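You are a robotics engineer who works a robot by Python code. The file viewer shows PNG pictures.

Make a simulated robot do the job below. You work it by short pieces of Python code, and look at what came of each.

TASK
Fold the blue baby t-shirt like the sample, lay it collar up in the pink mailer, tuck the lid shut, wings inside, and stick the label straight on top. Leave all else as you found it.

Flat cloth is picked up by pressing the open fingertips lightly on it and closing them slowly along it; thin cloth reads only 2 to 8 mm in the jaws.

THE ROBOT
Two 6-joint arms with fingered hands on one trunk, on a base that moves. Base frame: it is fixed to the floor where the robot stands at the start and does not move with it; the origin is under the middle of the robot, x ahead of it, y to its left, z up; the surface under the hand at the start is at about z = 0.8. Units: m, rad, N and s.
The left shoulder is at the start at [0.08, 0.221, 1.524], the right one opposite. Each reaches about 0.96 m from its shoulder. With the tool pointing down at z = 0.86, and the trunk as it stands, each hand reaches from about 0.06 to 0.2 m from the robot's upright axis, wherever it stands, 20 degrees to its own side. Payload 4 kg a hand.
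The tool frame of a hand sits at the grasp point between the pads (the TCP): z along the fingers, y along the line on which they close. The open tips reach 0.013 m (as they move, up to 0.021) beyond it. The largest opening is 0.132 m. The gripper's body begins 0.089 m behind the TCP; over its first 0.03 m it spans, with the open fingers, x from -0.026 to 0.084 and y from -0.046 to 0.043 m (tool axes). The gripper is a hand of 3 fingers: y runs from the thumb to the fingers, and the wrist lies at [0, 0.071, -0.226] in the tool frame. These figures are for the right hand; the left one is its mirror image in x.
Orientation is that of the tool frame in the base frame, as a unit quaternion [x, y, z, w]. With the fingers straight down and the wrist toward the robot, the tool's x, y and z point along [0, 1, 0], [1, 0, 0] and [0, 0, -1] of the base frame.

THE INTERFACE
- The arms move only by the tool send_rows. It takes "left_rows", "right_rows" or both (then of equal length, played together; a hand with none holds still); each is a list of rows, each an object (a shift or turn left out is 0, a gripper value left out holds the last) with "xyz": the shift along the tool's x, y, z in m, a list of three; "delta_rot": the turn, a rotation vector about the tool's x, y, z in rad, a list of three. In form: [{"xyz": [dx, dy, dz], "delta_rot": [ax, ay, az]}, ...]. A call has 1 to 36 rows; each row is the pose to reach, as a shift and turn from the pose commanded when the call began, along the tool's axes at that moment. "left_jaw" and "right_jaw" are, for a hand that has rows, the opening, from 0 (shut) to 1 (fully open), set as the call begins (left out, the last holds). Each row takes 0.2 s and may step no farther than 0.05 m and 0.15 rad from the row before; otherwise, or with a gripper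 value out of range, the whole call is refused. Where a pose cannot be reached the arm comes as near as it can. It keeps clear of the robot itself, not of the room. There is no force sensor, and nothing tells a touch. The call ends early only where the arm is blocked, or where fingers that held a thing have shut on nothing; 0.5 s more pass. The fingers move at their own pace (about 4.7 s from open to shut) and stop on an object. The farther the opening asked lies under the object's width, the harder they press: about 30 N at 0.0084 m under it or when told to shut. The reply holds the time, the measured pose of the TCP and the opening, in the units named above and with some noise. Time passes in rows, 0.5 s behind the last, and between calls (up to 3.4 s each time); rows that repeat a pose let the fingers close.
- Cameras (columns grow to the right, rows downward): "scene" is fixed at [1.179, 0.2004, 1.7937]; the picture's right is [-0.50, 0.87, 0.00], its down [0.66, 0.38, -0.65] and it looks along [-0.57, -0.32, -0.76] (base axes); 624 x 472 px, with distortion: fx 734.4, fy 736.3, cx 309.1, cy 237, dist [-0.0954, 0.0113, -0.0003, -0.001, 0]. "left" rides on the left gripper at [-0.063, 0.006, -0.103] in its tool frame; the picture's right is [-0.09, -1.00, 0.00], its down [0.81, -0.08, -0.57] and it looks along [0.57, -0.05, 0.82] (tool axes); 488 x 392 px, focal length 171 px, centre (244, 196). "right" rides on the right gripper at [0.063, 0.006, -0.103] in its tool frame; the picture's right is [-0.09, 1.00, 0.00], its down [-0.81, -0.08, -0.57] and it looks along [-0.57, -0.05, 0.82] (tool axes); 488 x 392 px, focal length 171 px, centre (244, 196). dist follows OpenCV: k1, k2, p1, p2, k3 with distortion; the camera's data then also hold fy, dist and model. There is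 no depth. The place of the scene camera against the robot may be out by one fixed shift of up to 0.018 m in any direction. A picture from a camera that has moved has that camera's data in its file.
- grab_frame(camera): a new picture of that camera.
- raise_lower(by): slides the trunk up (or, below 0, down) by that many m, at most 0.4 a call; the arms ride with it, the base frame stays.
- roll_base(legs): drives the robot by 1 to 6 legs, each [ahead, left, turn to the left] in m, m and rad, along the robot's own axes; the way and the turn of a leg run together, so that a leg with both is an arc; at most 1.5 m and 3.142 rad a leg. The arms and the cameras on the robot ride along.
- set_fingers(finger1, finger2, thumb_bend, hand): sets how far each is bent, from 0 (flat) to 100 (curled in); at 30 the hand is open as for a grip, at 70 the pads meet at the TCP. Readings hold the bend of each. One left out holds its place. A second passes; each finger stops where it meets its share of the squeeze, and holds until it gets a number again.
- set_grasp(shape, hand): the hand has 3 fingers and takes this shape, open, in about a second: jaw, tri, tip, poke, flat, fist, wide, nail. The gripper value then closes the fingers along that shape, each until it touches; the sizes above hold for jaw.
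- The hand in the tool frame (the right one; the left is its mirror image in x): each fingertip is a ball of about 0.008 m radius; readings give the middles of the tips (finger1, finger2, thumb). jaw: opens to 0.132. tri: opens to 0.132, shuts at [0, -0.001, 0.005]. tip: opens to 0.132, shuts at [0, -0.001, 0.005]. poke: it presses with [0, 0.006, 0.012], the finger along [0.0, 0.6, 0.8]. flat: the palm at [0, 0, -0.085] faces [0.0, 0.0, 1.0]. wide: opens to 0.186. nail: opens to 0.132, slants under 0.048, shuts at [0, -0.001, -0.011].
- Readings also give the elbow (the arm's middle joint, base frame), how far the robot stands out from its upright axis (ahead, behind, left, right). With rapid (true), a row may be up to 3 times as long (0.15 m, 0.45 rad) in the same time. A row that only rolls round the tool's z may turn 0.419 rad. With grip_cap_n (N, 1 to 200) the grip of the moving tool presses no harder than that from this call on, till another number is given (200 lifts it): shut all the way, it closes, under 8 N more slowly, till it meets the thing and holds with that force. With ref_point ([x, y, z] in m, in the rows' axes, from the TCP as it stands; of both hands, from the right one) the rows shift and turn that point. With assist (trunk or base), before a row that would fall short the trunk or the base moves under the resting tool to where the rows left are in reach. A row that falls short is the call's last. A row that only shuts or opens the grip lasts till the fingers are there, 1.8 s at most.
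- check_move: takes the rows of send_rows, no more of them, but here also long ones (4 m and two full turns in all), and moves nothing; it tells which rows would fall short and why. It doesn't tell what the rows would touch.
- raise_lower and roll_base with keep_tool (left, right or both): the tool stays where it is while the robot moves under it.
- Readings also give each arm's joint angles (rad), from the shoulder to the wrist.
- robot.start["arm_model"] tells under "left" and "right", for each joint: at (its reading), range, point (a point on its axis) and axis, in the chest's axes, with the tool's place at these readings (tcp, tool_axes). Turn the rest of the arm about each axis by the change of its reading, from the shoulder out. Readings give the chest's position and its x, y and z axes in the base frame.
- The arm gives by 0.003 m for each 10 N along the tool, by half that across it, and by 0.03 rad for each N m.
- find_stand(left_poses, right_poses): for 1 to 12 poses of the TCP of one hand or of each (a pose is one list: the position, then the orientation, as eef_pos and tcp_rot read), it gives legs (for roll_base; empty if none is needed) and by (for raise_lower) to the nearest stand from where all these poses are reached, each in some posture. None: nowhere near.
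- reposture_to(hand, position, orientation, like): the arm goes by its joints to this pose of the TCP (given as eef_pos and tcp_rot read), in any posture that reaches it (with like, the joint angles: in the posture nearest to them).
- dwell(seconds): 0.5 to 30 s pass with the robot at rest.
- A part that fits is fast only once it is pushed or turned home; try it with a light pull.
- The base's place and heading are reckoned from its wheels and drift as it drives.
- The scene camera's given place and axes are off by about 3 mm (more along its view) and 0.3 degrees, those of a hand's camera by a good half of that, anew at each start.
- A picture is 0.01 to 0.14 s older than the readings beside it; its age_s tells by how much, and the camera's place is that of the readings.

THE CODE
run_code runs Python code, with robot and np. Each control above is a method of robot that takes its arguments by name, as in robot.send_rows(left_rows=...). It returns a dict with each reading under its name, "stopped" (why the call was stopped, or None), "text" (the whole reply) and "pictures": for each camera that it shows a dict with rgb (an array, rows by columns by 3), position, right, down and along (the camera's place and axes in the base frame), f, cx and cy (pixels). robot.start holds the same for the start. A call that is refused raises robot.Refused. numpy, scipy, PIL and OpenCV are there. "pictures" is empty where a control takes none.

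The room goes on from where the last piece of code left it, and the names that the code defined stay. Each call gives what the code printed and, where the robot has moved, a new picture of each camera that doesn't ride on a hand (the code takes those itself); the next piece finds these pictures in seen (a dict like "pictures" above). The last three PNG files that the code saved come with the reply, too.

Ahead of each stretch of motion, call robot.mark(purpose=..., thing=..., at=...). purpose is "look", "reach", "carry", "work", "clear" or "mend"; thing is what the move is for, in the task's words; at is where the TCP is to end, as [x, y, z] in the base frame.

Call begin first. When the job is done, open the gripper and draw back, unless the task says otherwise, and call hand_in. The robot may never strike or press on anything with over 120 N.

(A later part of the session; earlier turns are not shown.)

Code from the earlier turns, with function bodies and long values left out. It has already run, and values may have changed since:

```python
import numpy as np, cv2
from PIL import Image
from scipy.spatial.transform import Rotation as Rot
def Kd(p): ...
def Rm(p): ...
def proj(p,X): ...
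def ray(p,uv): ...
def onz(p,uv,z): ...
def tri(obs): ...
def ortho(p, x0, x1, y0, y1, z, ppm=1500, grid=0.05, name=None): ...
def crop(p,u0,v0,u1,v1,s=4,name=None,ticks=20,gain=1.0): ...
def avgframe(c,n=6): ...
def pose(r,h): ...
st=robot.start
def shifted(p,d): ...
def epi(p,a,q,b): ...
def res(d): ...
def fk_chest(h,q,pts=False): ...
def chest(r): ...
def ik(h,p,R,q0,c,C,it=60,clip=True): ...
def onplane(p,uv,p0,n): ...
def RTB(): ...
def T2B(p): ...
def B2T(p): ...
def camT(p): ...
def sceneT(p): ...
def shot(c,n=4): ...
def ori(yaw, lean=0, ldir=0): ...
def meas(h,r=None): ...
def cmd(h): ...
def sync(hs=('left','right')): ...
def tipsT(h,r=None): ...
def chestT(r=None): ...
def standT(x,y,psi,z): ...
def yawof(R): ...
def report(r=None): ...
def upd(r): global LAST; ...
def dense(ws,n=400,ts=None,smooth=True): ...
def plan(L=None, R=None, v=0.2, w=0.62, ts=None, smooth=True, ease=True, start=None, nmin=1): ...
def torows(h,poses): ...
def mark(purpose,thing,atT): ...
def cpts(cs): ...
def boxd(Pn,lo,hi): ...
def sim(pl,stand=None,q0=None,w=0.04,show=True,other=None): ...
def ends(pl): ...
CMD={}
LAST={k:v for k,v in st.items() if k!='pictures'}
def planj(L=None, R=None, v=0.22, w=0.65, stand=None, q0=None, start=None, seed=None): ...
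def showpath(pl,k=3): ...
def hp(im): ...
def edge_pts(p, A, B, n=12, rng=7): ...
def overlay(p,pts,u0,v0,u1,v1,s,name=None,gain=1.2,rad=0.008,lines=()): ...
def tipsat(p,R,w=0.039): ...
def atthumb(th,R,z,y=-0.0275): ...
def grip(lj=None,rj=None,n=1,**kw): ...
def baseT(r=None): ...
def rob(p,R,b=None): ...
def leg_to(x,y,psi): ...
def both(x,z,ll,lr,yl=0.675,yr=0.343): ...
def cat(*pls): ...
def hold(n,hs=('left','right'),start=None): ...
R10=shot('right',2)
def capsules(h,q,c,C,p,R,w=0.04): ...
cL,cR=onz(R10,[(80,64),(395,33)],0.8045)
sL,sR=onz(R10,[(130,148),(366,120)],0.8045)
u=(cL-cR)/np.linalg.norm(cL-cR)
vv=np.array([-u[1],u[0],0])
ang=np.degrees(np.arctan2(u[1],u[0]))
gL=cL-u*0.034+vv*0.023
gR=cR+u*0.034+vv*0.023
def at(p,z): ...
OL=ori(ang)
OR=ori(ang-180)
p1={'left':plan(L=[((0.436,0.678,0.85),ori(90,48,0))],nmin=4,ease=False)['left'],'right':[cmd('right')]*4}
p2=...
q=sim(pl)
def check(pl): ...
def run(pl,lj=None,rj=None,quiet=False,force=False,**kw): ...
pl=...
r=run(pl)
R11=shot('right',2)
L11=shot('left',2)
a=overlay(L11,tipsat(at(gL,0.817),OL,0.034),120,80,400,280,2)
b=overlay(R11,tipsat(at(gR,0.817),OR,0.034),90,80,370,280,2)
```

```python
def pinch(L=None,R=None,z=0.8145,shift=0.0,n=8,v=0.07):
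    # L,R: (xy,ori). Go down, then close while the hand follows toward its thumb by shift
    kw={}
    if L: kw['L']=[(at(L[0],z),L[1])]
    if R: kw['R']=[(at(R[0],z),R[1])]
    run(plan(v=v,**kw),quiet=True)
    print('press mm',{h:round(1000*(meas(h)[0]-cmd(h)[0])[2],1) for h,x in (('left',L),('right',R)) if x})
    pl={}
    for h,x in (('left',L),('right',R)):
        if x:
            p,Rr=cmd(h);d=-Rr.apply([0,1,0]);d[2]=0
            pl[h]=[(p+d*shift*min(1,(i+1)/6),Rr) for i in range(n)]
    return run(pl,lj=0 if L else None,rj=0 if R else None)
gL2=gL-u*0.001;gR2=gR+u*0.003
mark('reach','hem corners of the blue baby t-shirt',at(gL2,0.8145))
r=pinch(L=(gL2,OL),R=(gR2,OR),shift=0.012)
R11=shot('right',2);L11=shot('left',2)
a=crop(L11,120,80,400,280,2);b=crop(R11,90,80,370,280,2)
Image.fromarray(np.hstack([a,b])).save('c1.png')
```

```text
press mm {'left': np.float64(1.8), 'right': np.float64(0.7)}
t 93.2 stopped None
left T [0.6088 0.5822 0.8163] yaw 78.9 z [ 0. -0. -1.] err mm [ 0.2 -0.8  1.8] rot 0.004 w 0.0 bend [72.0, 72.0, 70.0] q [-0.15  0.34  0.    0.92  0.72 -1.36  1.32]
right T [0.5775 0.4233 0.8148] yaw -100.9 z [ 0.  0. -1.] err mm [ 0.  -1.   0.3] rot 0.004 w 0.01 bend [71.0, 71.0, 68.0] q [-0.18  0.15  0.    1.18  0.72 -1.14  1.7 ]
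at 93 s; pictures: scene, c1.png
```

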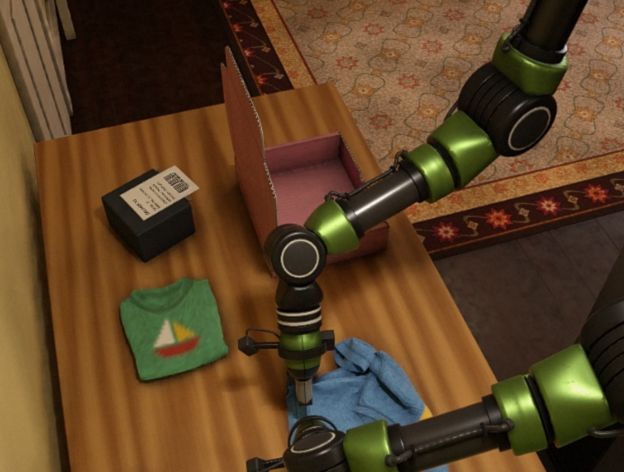

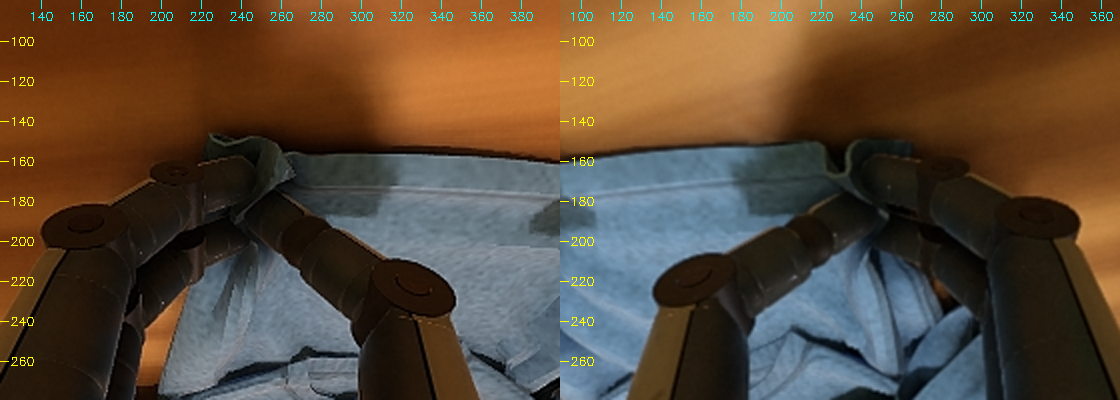

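```python
R11=shot('right',3);L11=shot('left',3)
a=crop(L11,180,120,320,240,5,gain=1.5);b=crop(R11,170,120,310,240,5,gain=1.5)
Image.fromarray(np.hstack([a,b])).save('c1.png')
YC=0.50
def both(x,z,lean,half=0.0815,yc=YC,rot=0):
    Z=Rot.from_euler('z',np.radians(rot))
    return (np.array([x,yc,z])+Z.apply([0,half,0]),Z*ori(90,lean,0)),(np.array([x,yc,z])+Z.apply([0,-half,0]),Z*ori(-90,lean,0))
W=[both(0.575,0.88,8,rot=-9),both(0.49,1.02,22,rot=-4),both(0.44,1.15,32)]
pl=plan(L=[w[0] for w in W],R=[w[1] for w in W],v=0.14);q=sim(pl,w=0);print(check(pl))
W2=[both(0.47,1.10,30),both(0.56,0.96,20),both(0.655,0.845,5),both(0.665,0.825,0)]
pl2=plan(L=[w[0] for w in W2],R=[w[1] for w in W2],v=0.14,start=ends(pl));sim(pl2,q0=q,w=0);
```

```text
rows 15 {'left-table': (0.046, (0, 'th')), 'right-wings': (0.049, (0, 'wrist')), 'right-table': (0.046, (0, 'th'))}
  left ikerr 0.0270 min [-0.37 -0.39  1.    0.47 -1.48  1.35] max [-0.15  0.31  2.57  0.71 -1.38  1.88] end [-0.37 -0.39  2.57  0.47 -1.48  1.88] maxstep 0.21
  right ikerr 0.0288 min [-0.38 -0.4   1.24  0.46 -1.47  1.71] max [-0.18  0.13  2.57  0.7  -1.16  1.89] end [-0.38 -0.4   2.57  0.46 -1.47  1.89] maxstep 0.16
left hand would fall short: row 14, 15 (row 14: joint 3 at its end (1 is at the shoulder); short by 0.009 m and 0.017 rad; the last pose is in reach with the trunk moved by 0.05 m; with assist the robot looks for a place from which the rows are in reach)
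right hand would fall short: row 14, 15 (row 14: joint 3 at its end (1 is at the shoulder); short by 0.012 m and 0.017 rad; the last pose is in reach with the trunk moved by 0.05 m; with assist the robot looks for a place from which the rows are in reach)
left 
False
rows 16 {'left-table': (0.043, (15, 'th')), 'right-table': (0.043, (15, 'th'))}
  left ikerr 0.0062 min [-0.36 -0.39  0.62  0.49 -1.47  1.39] max [-0.13  0.54  2.57  0.76 -1.18  1.85] end [-0.13  0.54  0.62  0.76 -1.18  1.39] maxstep 0.27
  right ikerr 0.0079 min [-0.37 -0.39  0.64  0.48 -1.46  1.4 ] max [-0.13  0.52  2.57  0.76 -1.18  1.87] end [-0.13  0.52  0.64  0.76 -1.18  1.4 ] maxstep 0.26
at 93 s; pictures: scene, c1.png
```

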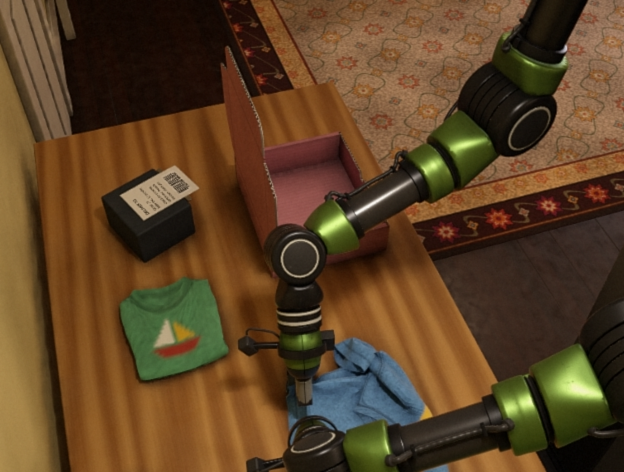

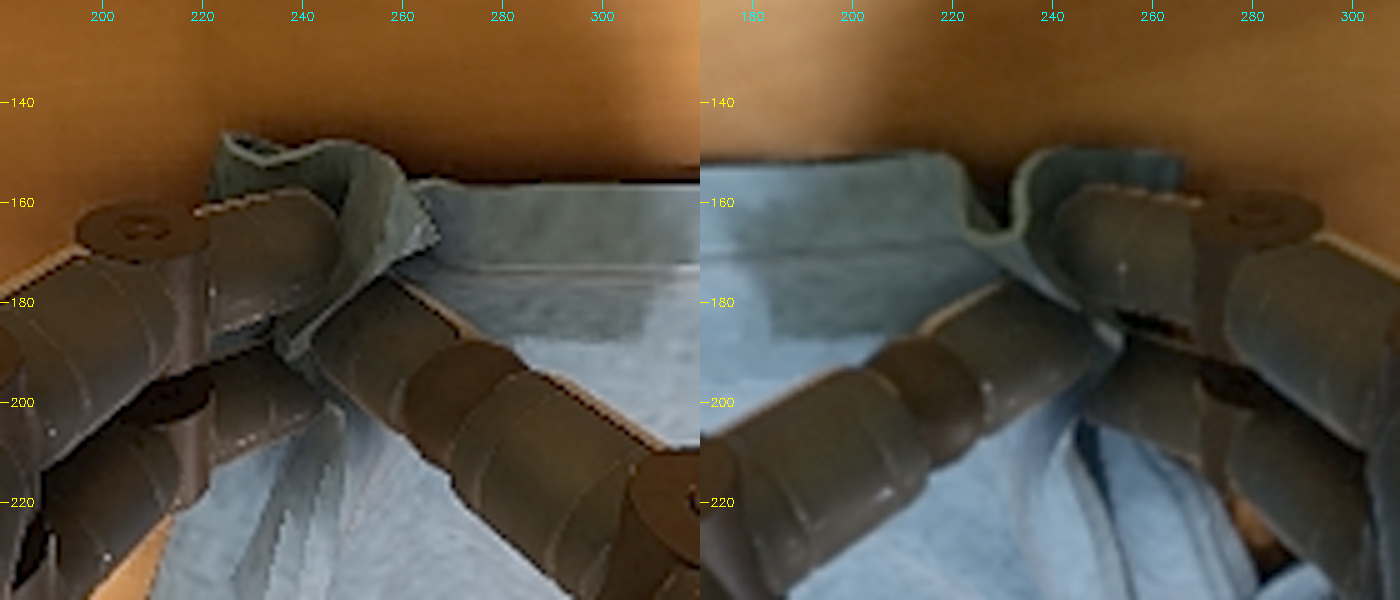

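```python
YC=0.51
def both(x,z,lean,half=0.0815,rot=0,yaw=90):
    Z=Rot.from_euler('z',np.radians(rot))
    return (np.array([x,YC,z])+Z.apply([0,half,0]),Z*ori(yaw,lean,0)),(np.array([x,YC,z])+Z.apply([0,-half,0]),Z*ori(-yaw,lean,0))
for x,z,ln in ((0.365,1.125,10),(0.38,1.13,10),(0.39,1.13,12),(0.40,1.135,14)):
    W=[both(0.57,0.88,5,rot=-9),both(0.47,1.02,10,rot=-4),both(x,z,ln)]
    pl=plan(L=[w[0] for w in W],R=[w[1] for w in W],v=0.14);q=sim(pl,w=0);print(x,z,ln,check(pl))
```

```text
rows 16 {'left-table': (0.045, (0, 'th')), 'right-table': (0.045, (0, 'th'))}
  left ikerr 0.0276 min [-0.31 -0.37  0.99  0.63 -1.8   1.35] max [-0.14  0.31  2.57  0.71 -1.39  2.11] end [-0.31 -0.37  2.57  0.63 -1.8   2.11] maxstep 0.20
  right ikerr 0.0217 min [-0.42 -0.36  1.23  0.57 -1.75  1.72] max [-0.19  0.14  2.57  0.7  -1.16  2.19] end [-0.42 -0.36  2.57  0.57 -1.75  2.19] maxstep 0.14
left hand would fall short: row 15, 16 (row 15: joint 3 at its end (1 is at the shoulder); short by 0.011 m and 0.0 rad; the last pose is in reach with the trunk moved by 0.05 m; with assist the robot looks for a place from which the rows are in reach)
right hand would fall short: row 15, 16 (row 15: joint 3 at its end (1 is at the shoulder); short by 0.009 m and 0.0 rad; the last pose is in reach with the trunk moved by 0.05 m; with assist the robot looks for a place from which the rows are in reach)
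left 
0.365 1.125 10 False
rows 16 {'left-table': (0.045, (0, 'th')), 'right-table': (0.045, (0, 'th'))}
  left ikerr 0.0167 min [-0.29 -0.32  0.98  0.64 -1.84  1.35] max [-0.14  0.32  2.57  0.71 -1.39  2.11] end [-0.29 -0.32  2.57  0.64 -1.84  2.11] maxstep 0.19
  right ikerr 0.0113 min [-0.39 -0.3   1.23  0.59 -1.79  1.72] max [-0.19  0.14  2.57  0.7  -1.16  2.19] end [-0.39 -0.3   2.57  0.59 -1.79  2.19] maxstep 0.14
left hand would fall short: row 15, 16 (row 15: joint 3 at its end (1 is at the shoulder); short by 0.004 m and 0.0 rad; the last pose is in reach with the trunk moved by 0.05 m; with assist the robot looks for a place from which the rows are in reach)
right hand would fall short: row 16 (row 16: joint 3 at its end (1 is at the shoulder); short by 0.014 m and 0.0 rad; the last pose is in reach with the trunk moved by 0.05 m; with assist the robot looks for a place from which the rows are in reach)
left 
0.38 1.13 10 False
rows 15 {'left-table': (0.046, (0, 'th')), 'right-table': (0.046, (0, 'th'))}
  left ikerr 0.0132 min [-0.29 -0.31  0.99  0.63 -1.81  1.35] max [-0.14  0.31  2.57  0.71 -1.39  2.08] end [-0.29 -0.31  2.57  0.63 -1.81  2.08] maxstep 0.20
  right ikerr 0.0078 min [-0.38 -0.3   1.23  0.58 -1.77  1.72] max [-0.19  0.14  2.57  0.7  -1.16  2.15] end [-0.38 -0.3   2.57  0.58 -1.77  2.15] maxstep 0.15
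left hand would fall short: row 15 (row 15: joint 3 at its end (1 is at the shoulder); short by 0.014 m and 0.017 rad; the last pose is in reach with the trunk moved by 0.05 m; with assist the robot looks for a place from which the rows are in reach)
right hand would fall short: row 15 (row 15: joint 3 at its end (1 is at the shoulder); short by 0.012 m and 0.0 rad; the last pose is in reach with the trunk moved by 0.05 m; with assist the robot looks for a place from which the rows are in reach)
left 
0.39 1.13 12 False
rows 15 {'left-table': (0.045, (0, 'th')), 'right-table': (0.045, (0, 'th'))}
  left ikerr 0.0138 min [-0.29 -0.3   0.99  0.62 -1.8   1.35] max [-0.14  0.31  2.57  0.71 -1.39  2.07] end [-0.29 -0.3   2.57  0.62 -1.8   2.07] maxstep 0.20
  right ikerr 0.0084 min [-0.38 -0.28  1.23  0.57 -1.76  1.72] max [-0.19  0.14  2.57  0.7  -1.16  2.13] end [-0.38 -0.28  2.57  0.57 -1.76  2.13] maxstep 0.15
left hand would fall short: row 15 (row 15: joint 3 at its end (1 is at the shoulder); short by 0.015 m and 0.017 rad; the last pose is in reach with the trunk moved by 0.05 m; with assist the robot looks for a place from which the rows are in reach)
right hand would fall short: row 15 (row 15: joint 3 at its end (1 is at the shoulder); short by 0.012 m and 0.017 rad; the last pose is in reach with the trunk moved by 0.05 m; with assist the robot looks for a place from which the rows are in reach)
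left 
0.4 1.135 14 False
at 93 s; pictures: scene
```

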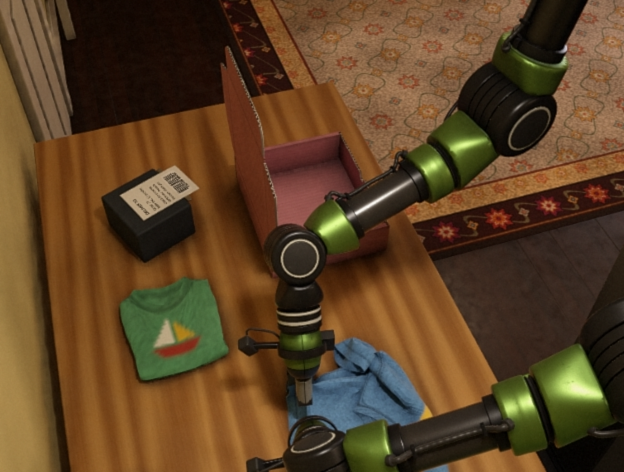

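```python
mark('work','lift the blue baby t-shirt by its hem',(0.36,YC,1.125))
c0={h:cmd(h) for h in CMD};z0=LAST['chest position'][2]
r=upd(robot.raise_lower(by=0.06));sync();report();print(LAST['chest position'])
W=[both(0.54,0.94,5,rot=-8),both(0.45,1.04,8,rot=-4),both(0.36,1.125,9)]
pl=plan(L=[w[0] for w in W],R=[w[1] for w in W],v=0.14);q=sim(pl,w=0)
r=run(pl)
```

```text
t 94.8 stopped None
left T [0.6094 0.5824 0.8741] yaw 78.9 z [ 0. -0. -1.] err mm [0. 0. 0.] rot 0.000 w 0.0 bend [72.0, 72.0, 70.0] q [-0.15  0.35  0.    0.91  0.72 -1.36  1.32]
right T [0.5779 0.4244 0.8739] yaw -100.9 z [ 0.  0. -1.] err mm [0. 0. 0.] rot 0.000 w 0.0098 bend [71.0, 71.0, 68.0] q [-0.18  0.15  0.    1.18  0.72 -1.14  1.7 ]
[0.3882, 0.3198, 1.584]
rows 14 {}
  left ikerr 0.0000 min [-0.32 -0.48  1.    0.61 -1.62  1.35] max [-0.14  0.3   2.5   0.71 -1.38  1.98] end [-0.32 -0.48  2.5   0.61 -1.62  1.98] maxstep 0.21
  right ikerr 0.0000 min [-0.42 -0.46  1.24  0.56 -1.57  1.72] max [-0.19  0.13  2.48  0.71 -1.16  2.08] end [-0.42 -0.46  2.48  0.56 -1.57  2.08] maxstep 0.15
t 98.5 stopped None
left T [0.3586 0.5919 1.1263] yaw 89.9 z [ 0.16  0.   -0.99] err mm [-1.4  0.4  1.3] rot 0.002 w 0.0 bend [72.0, 72.0, 71.0] q [-0.32 -0.49  0.    2.51  0.61 -1.62  1.98]
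right T [0.3586 0.4298 1.1254] yaw -90.2 z [ 0.16 -0.   -0.99] err mm [-1.4  1.3  0.4] rot 0.006 w 0.0093 bend [71.0, 71.0, 69.0] q [-0.44 -0.47  0.    2.49  0.55 -1.55  2.09]
at 99 s; pictures: scene
```

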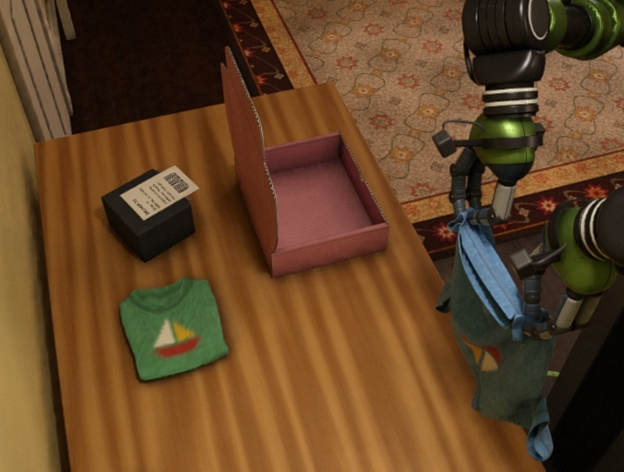

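```python
S12=shot('scene');R12=shot('right',2);L12=shot('left',2)
crop(S12,350,230,624,472,4,'c1.png',gain=1.5)
crop(R12,0,80,340,300,3,'c2.png',ticks=40,gain=1.2)
crop(L12,150,80,488,300,3,'c3.png',ticks=40,gain=1.1)
```

```text
at 100 s; pictures: c1.png, c2.png, c3.png
```

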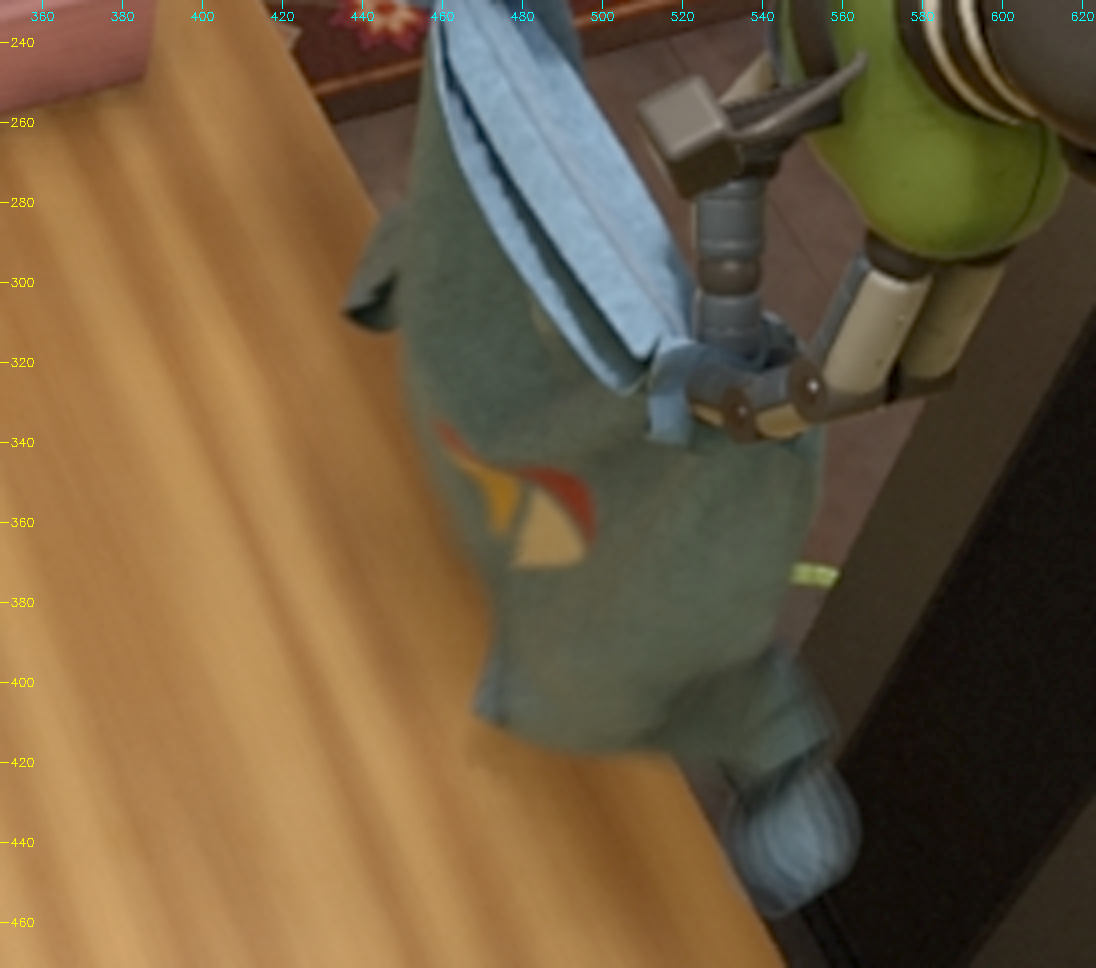

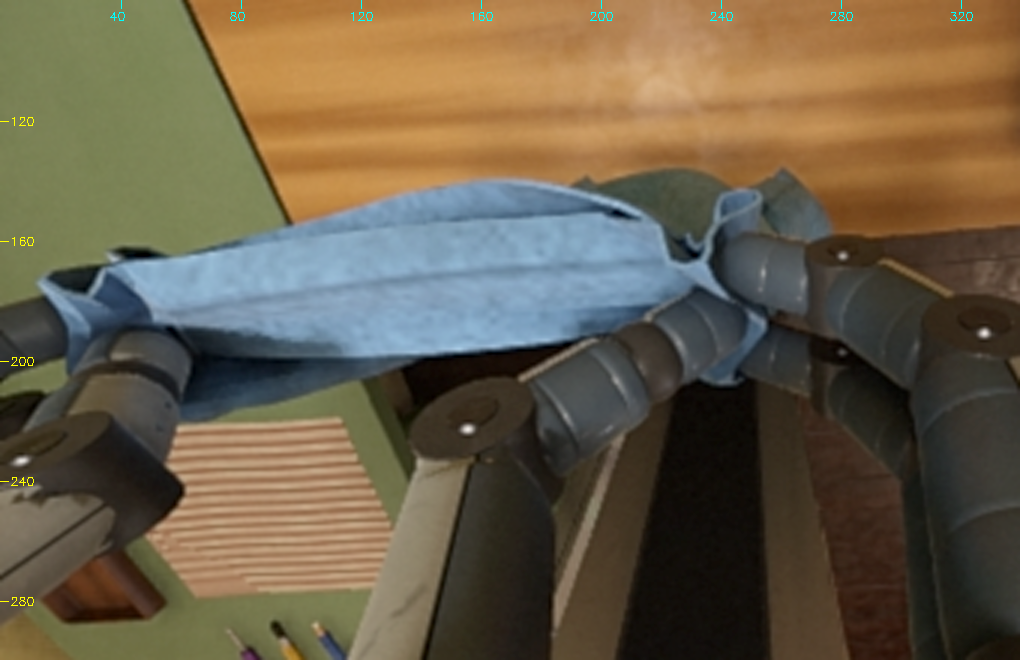

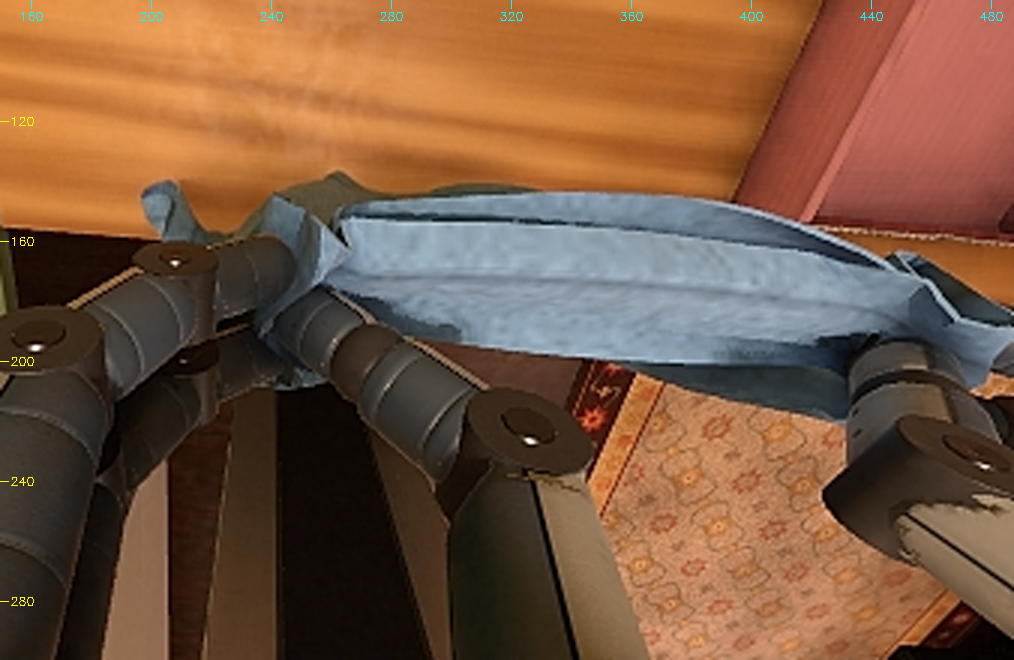

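```python
S12=shot('scene',3)
crop(S12,400,230,600,472,4,'c1.png',gain=1.8)
print(onplane(S12,[(470,408),(500,418),(545,458),(436,307),(478,371)],[0.345,0,0],[1,0,0]).round(3))
```

```text
[[0.345 0.524 0.8  ]
 [0.345 0.585 0.883]
 [0.345 0.676 0.948]
 [0.345 0.378 0.864]
 [0.345 0.513 0.891]]
at 103 s; pictures: c1.png
```

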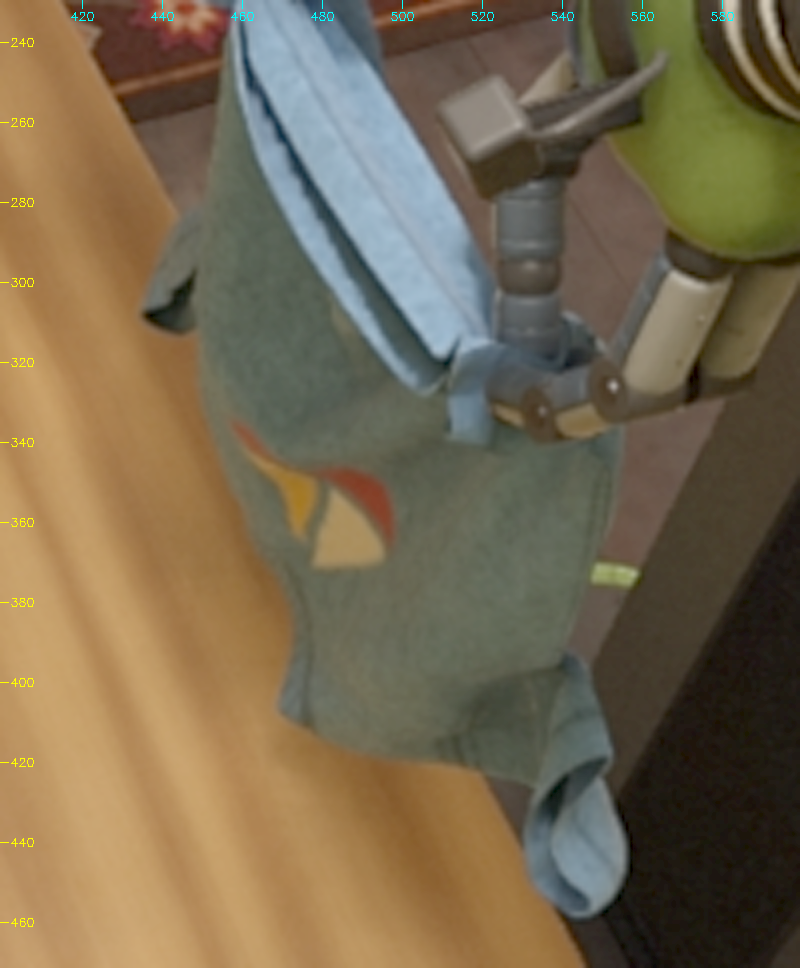

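```python
W2=[both(0.405,1.095,9),both(0.52,0.995,8),both(0.615,0.885,4),both(0.658,0.83,0),both(0.66,0.822,0)]
pl=plan(L=[w[0] for w in W2],R=[w[1] for w in W2],v=0.13);sim(pl,w=0)
ok=check(pl);print(ok)
```

```text
rows 18 {'left-table': (0.04, (17, 'th')), 'right-table': (0.04, (17, 'th'))}
  left ikerr 0.0280 min [-0.3  -0.44  0.03  0.62 -1.62  1.08] max [-0.12  0.75  2.45  0.9  -0.91  1.97] end [-0.12  0.75  0.03  0.89 -0.91  1.08] maxstep 0.58
  right ikerr 0.0286 min [-0.4  -0.43  0.03  0.58 -1.57  1.1 ] max [-0.15  0.76  2.44  0.91 -0.89  2.05] end [-0.15  0.75  0.03  0.9  -0.89  1.11] maxstep 0.58
left hand would fall short: row 17, 18 (row 17: the arm is stretched; short by 0.008 m and 0.0 rad; the last pose is in reach with the trunk moved by -0.15 m; with assist the robot looks for a place from which the rows are in reach)
right hand would fall short: row 17, 18 (row 17: the arm is stretched; short by 0.007 m and 0.0 rad; the last pose is in reach with the trunk moved by -0.15 m; with assist the robot looks for a place from which the rows are in reach)
left 
False
at 103 s; pictures: scene
```

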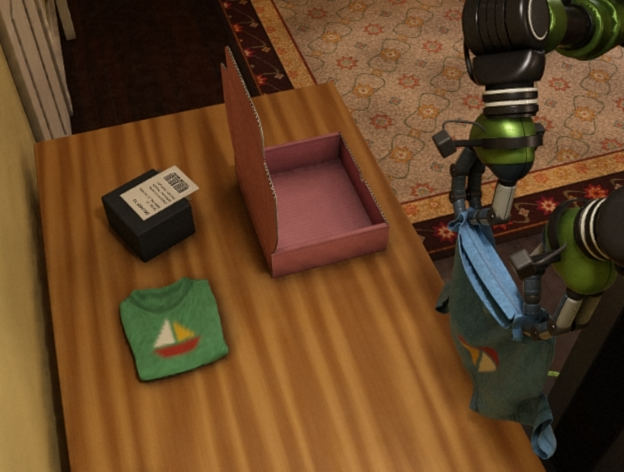

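```python
mark('work','lay the blue baby t-shirt flat, face down',(0.66,YC,0.822))
W2=[both(0.405,1.095,9),both(0.52,0.995,8),both(0.555,0.955,6)]
r=run(plan(L=[w[0] for w in W2],R=[w[1] for w in W2],v=0.13),quiet=True)
r=upd(robot.raise_lower(by=-0.14,keep_tool='both'));report();print(LAST['chest position']);sync()
W2=[both(0.615,0.885,4),both(0.658,0.83,0),both(0.66,0.822,0)]
r=run(plan(L=[w[0] for w in W2],R=[w[1] for w in W2],v=0.12))
S13=shot('scene');R13=shot('right',2);L13=shot('left',2)
crop(R13,0,0,488,392,2,'c2.png',ticks=40,gain=1.2)
crop(L13,0,0,488,392,2,'c3.png',ticks=40,gain=1.1)
crop(S13,230,270,540,472,4,'c1.png',gain=1.3)
```

```text
t 108.1 stopped None
left T [0.5537 0.592  0.9564] yaw 89.8 z [ 0.11  0.   -0.99] err mm [-1.3  0.5  1.4] rot 0.005 w 0.0 bend [72.0, 72.0, 71.0] q [-0.15  0.05  0.    1.96  0.68 -1.74  1.89]
right T [0.5544 0.4285 0.9563] yaw -90.1 z [ 0.11 -0.   -0.99] err mm [-0.6  0.   1.3] rot 0.005 w 0.0093 bend [71.0, 71.0, 69.0] q [-0.21  0.05  0.    1.95  0.66 -1.69  1.93]
[0.3871, 0.3209, 1.4447]
t 110.5 stopped None
left T [0.6599 0.5916 0.8215] yaw 90.1 z [-0. -0. -1.] err mm [-0.1  0.1 -0.5] rot 0.002 w 0.0 bend [72.0, 72.0, 71.0] q [-0.12  0.38  0.    1.12  0.7  -1.44  1.61]
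right T [0.6592 0.4273 0.8215] yaw -90.2 z [-0.  0. -1.] err mm [-0.8 -1.2 -0.5] rot 0.006 w 0.0093 bend [71.0, 71.0, 69.0] q [-0.15  0.38  0.    1.12  0.7  -1.42  1.65]
at 110 s; pictures: scene, c2.png, c3.png, c1.png
```

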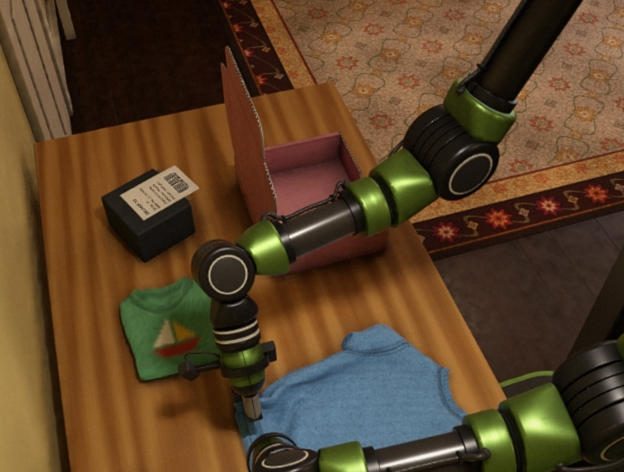

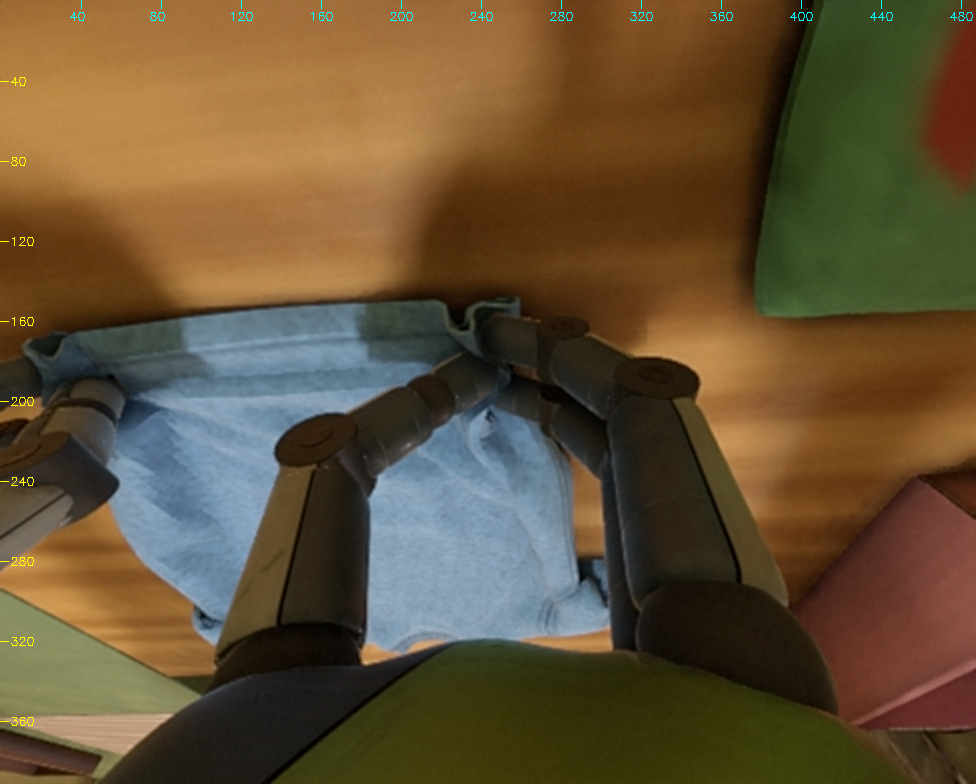

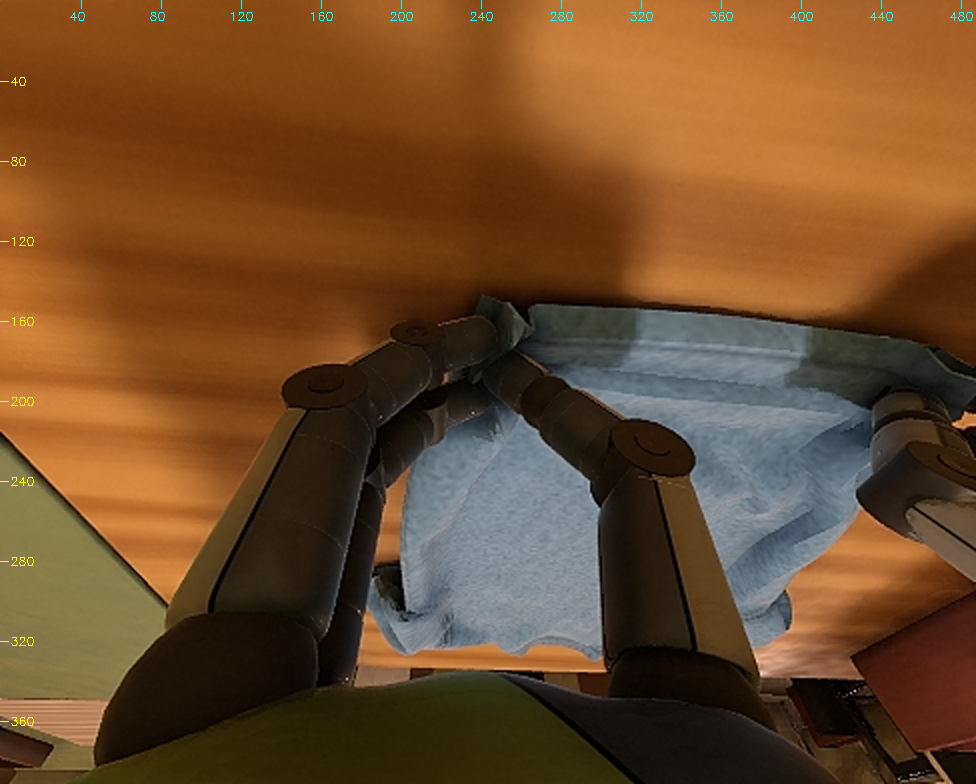

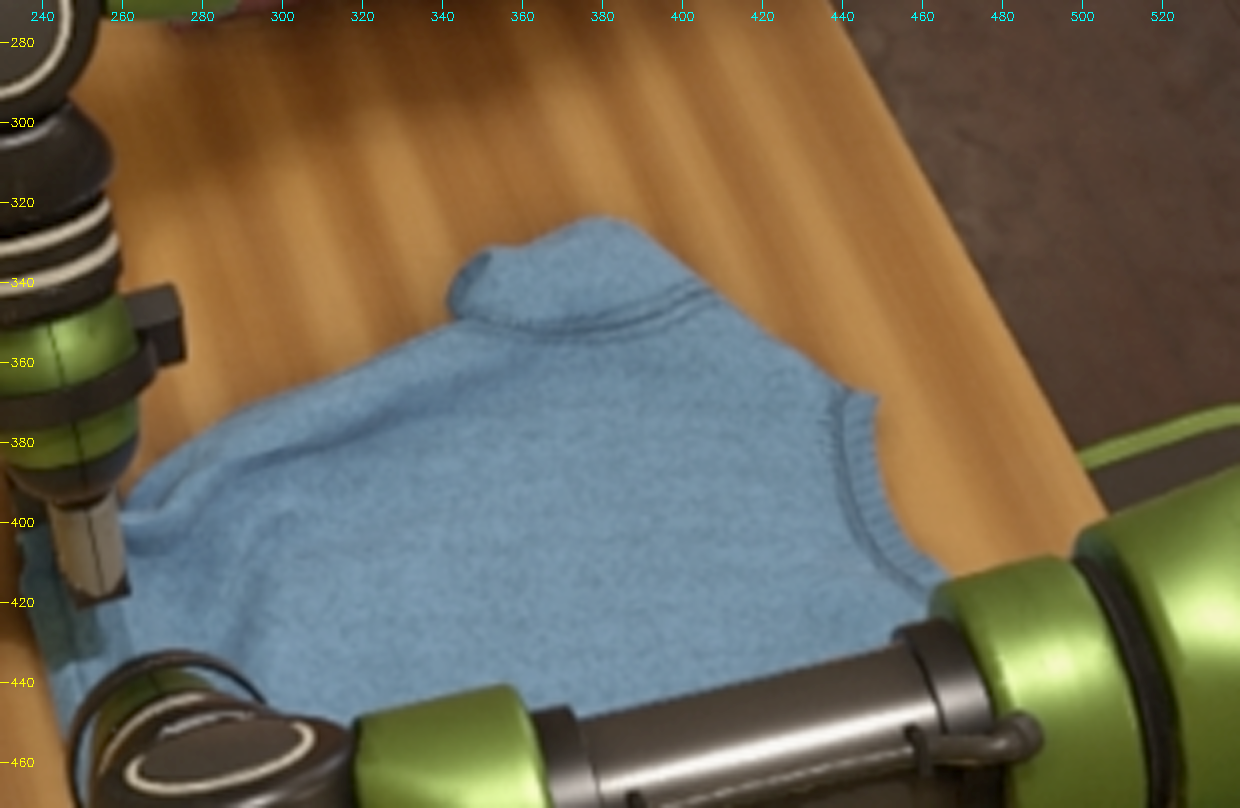

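```python
p1=plan(L=[((0.66,0.605,0.822),ori(90))],R=[((0.66,0.415,0.822),ori(-90))],nmin=5,ease=False)
p2=plan(L=[((0.655,0.61,0.86),ori(90)),((0.55,0.64,0.93),ori(90))],R=[((0.655,0.41,0.86),ori(-90)),((0.53,0.385,0.93),ori(-90))],start=ends(p1),v=0.15)
pl=cat(p1,p2);sim(pl)
mark('clear','hem of the blue baby t-shirt',(0.53,0.385,0.93))
r=run(pl,lj=0.24,rj=0.24)
S14=shot('scene');R14=shot('right',3);L14=shot('left',3)
ims=[ortho(p,0.3,0.72,0.27,0.75,0.805,1000) for p in (L14,R14,S14)]
Image.fromarray(np.hstack(ims)).save('o.png')
crop(R14,0,0,488,300,2,'c2.png',ticks=40,gain=1.2)
crop(L14,0,0,488,300,2,'c3.png',ticks=40,gain=1.1)
```

```text
rows 13 {'left-table': (0.04, (4, 'th')), 'right-wings': (0.045, (5, 'fore2')), 'right-table': (0.04, (4, 'th')), 'arms': (0.018, (0, 'th', 'th'))}
  left ikerr 0.0000 min [-0.11  0.08  1.1   0.7  -1.82  1.59] max [-0.03  0.39  1.84  0.72 -1.44  1.82] end [-0.03  0.08  1.84  0.72 -1.82  1.82] maxstep 0.12
  right ikerr 0.0000 min [-0.14  0.03  1.1   0.69 -1.78  1.62] max [-0.09  0.39  1.9   0.71 -1.41  1.88] end [-0.09  0.03  1.9   0.71 -1.78  1.88] maxstep 0.13
t 113.5 stopped None
left T [0.5506 0.64   0.9296] yaw 90.1 z [ 0. -0. -1.] err mm [ 0.6 -0.  -0.4] rot 0.002 w 0.0312 bend [60.0, 60.0, 61.0] q [-0.02  0.08  0.    1.85  0.73 -1.82  1.82]
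right T [0.5293 0.3848 0.9295] yaw -90.3 z [-0. -0. -1.] err mm [-0.7 -0.2 -0.5] rot 0.006 w 0.032 bend [60.0, 60.0, 60.0] q [-0.09  0.02  0.    1.91  0.71 -1.78  1.88]
at 113 s; pictures: scene, o.png, c2.png, c3.png
```

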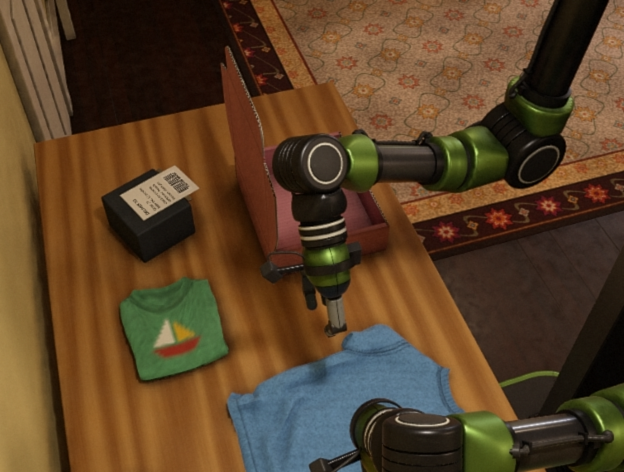

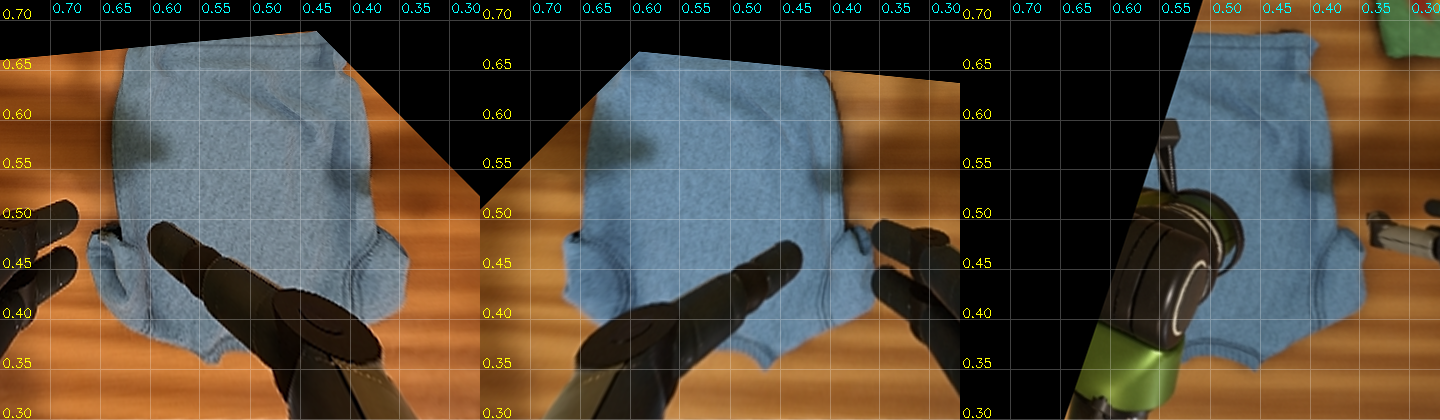

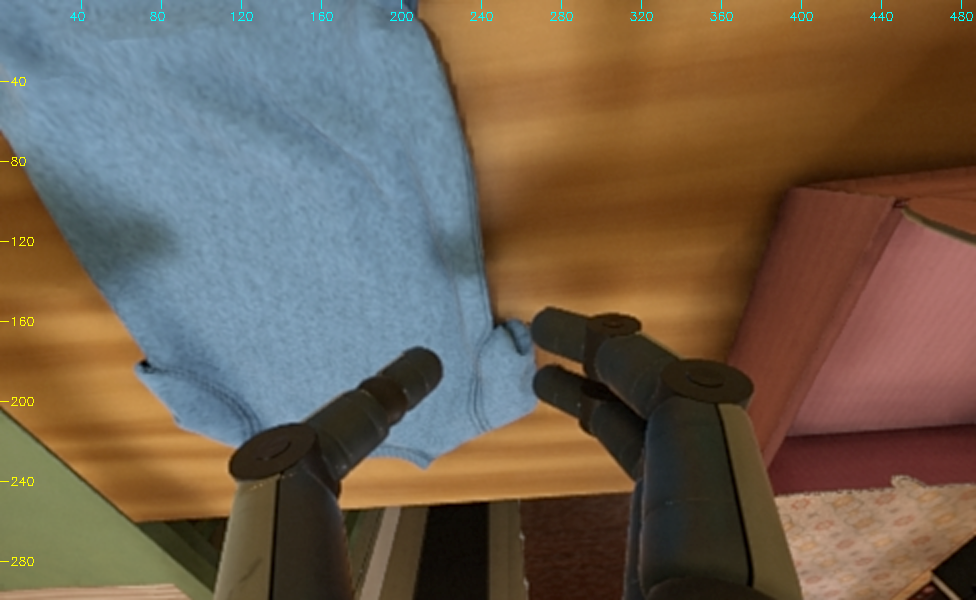

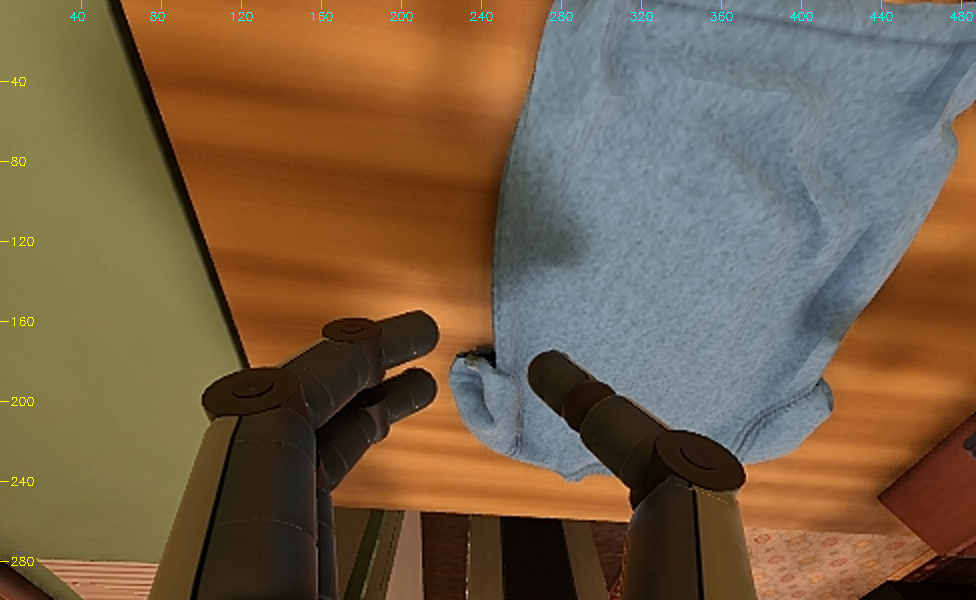

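```python
a=crop(L14,205,160,300,250,7,ticks=10,gain=1.1);b=crop(R14,205,145,300,235,7,ticks=10,gain=1.2)
Image.fromarray(np.hstack([a,b])).save('c1.png')
a=crop(L13,170,270,240,335,9,ticks=10,gain=1.3);b=crop(R13,260,265,330,330,9,ticks=10,gain=1.3)
Image.fromarray(np.hstack([a,b])).save('c2.png')
crop(S14,215,310,470,472,5,'c3.png',gain=1.2)
```

```text
at 113 s; pictures: c1.png, c2.png, c3.png
```

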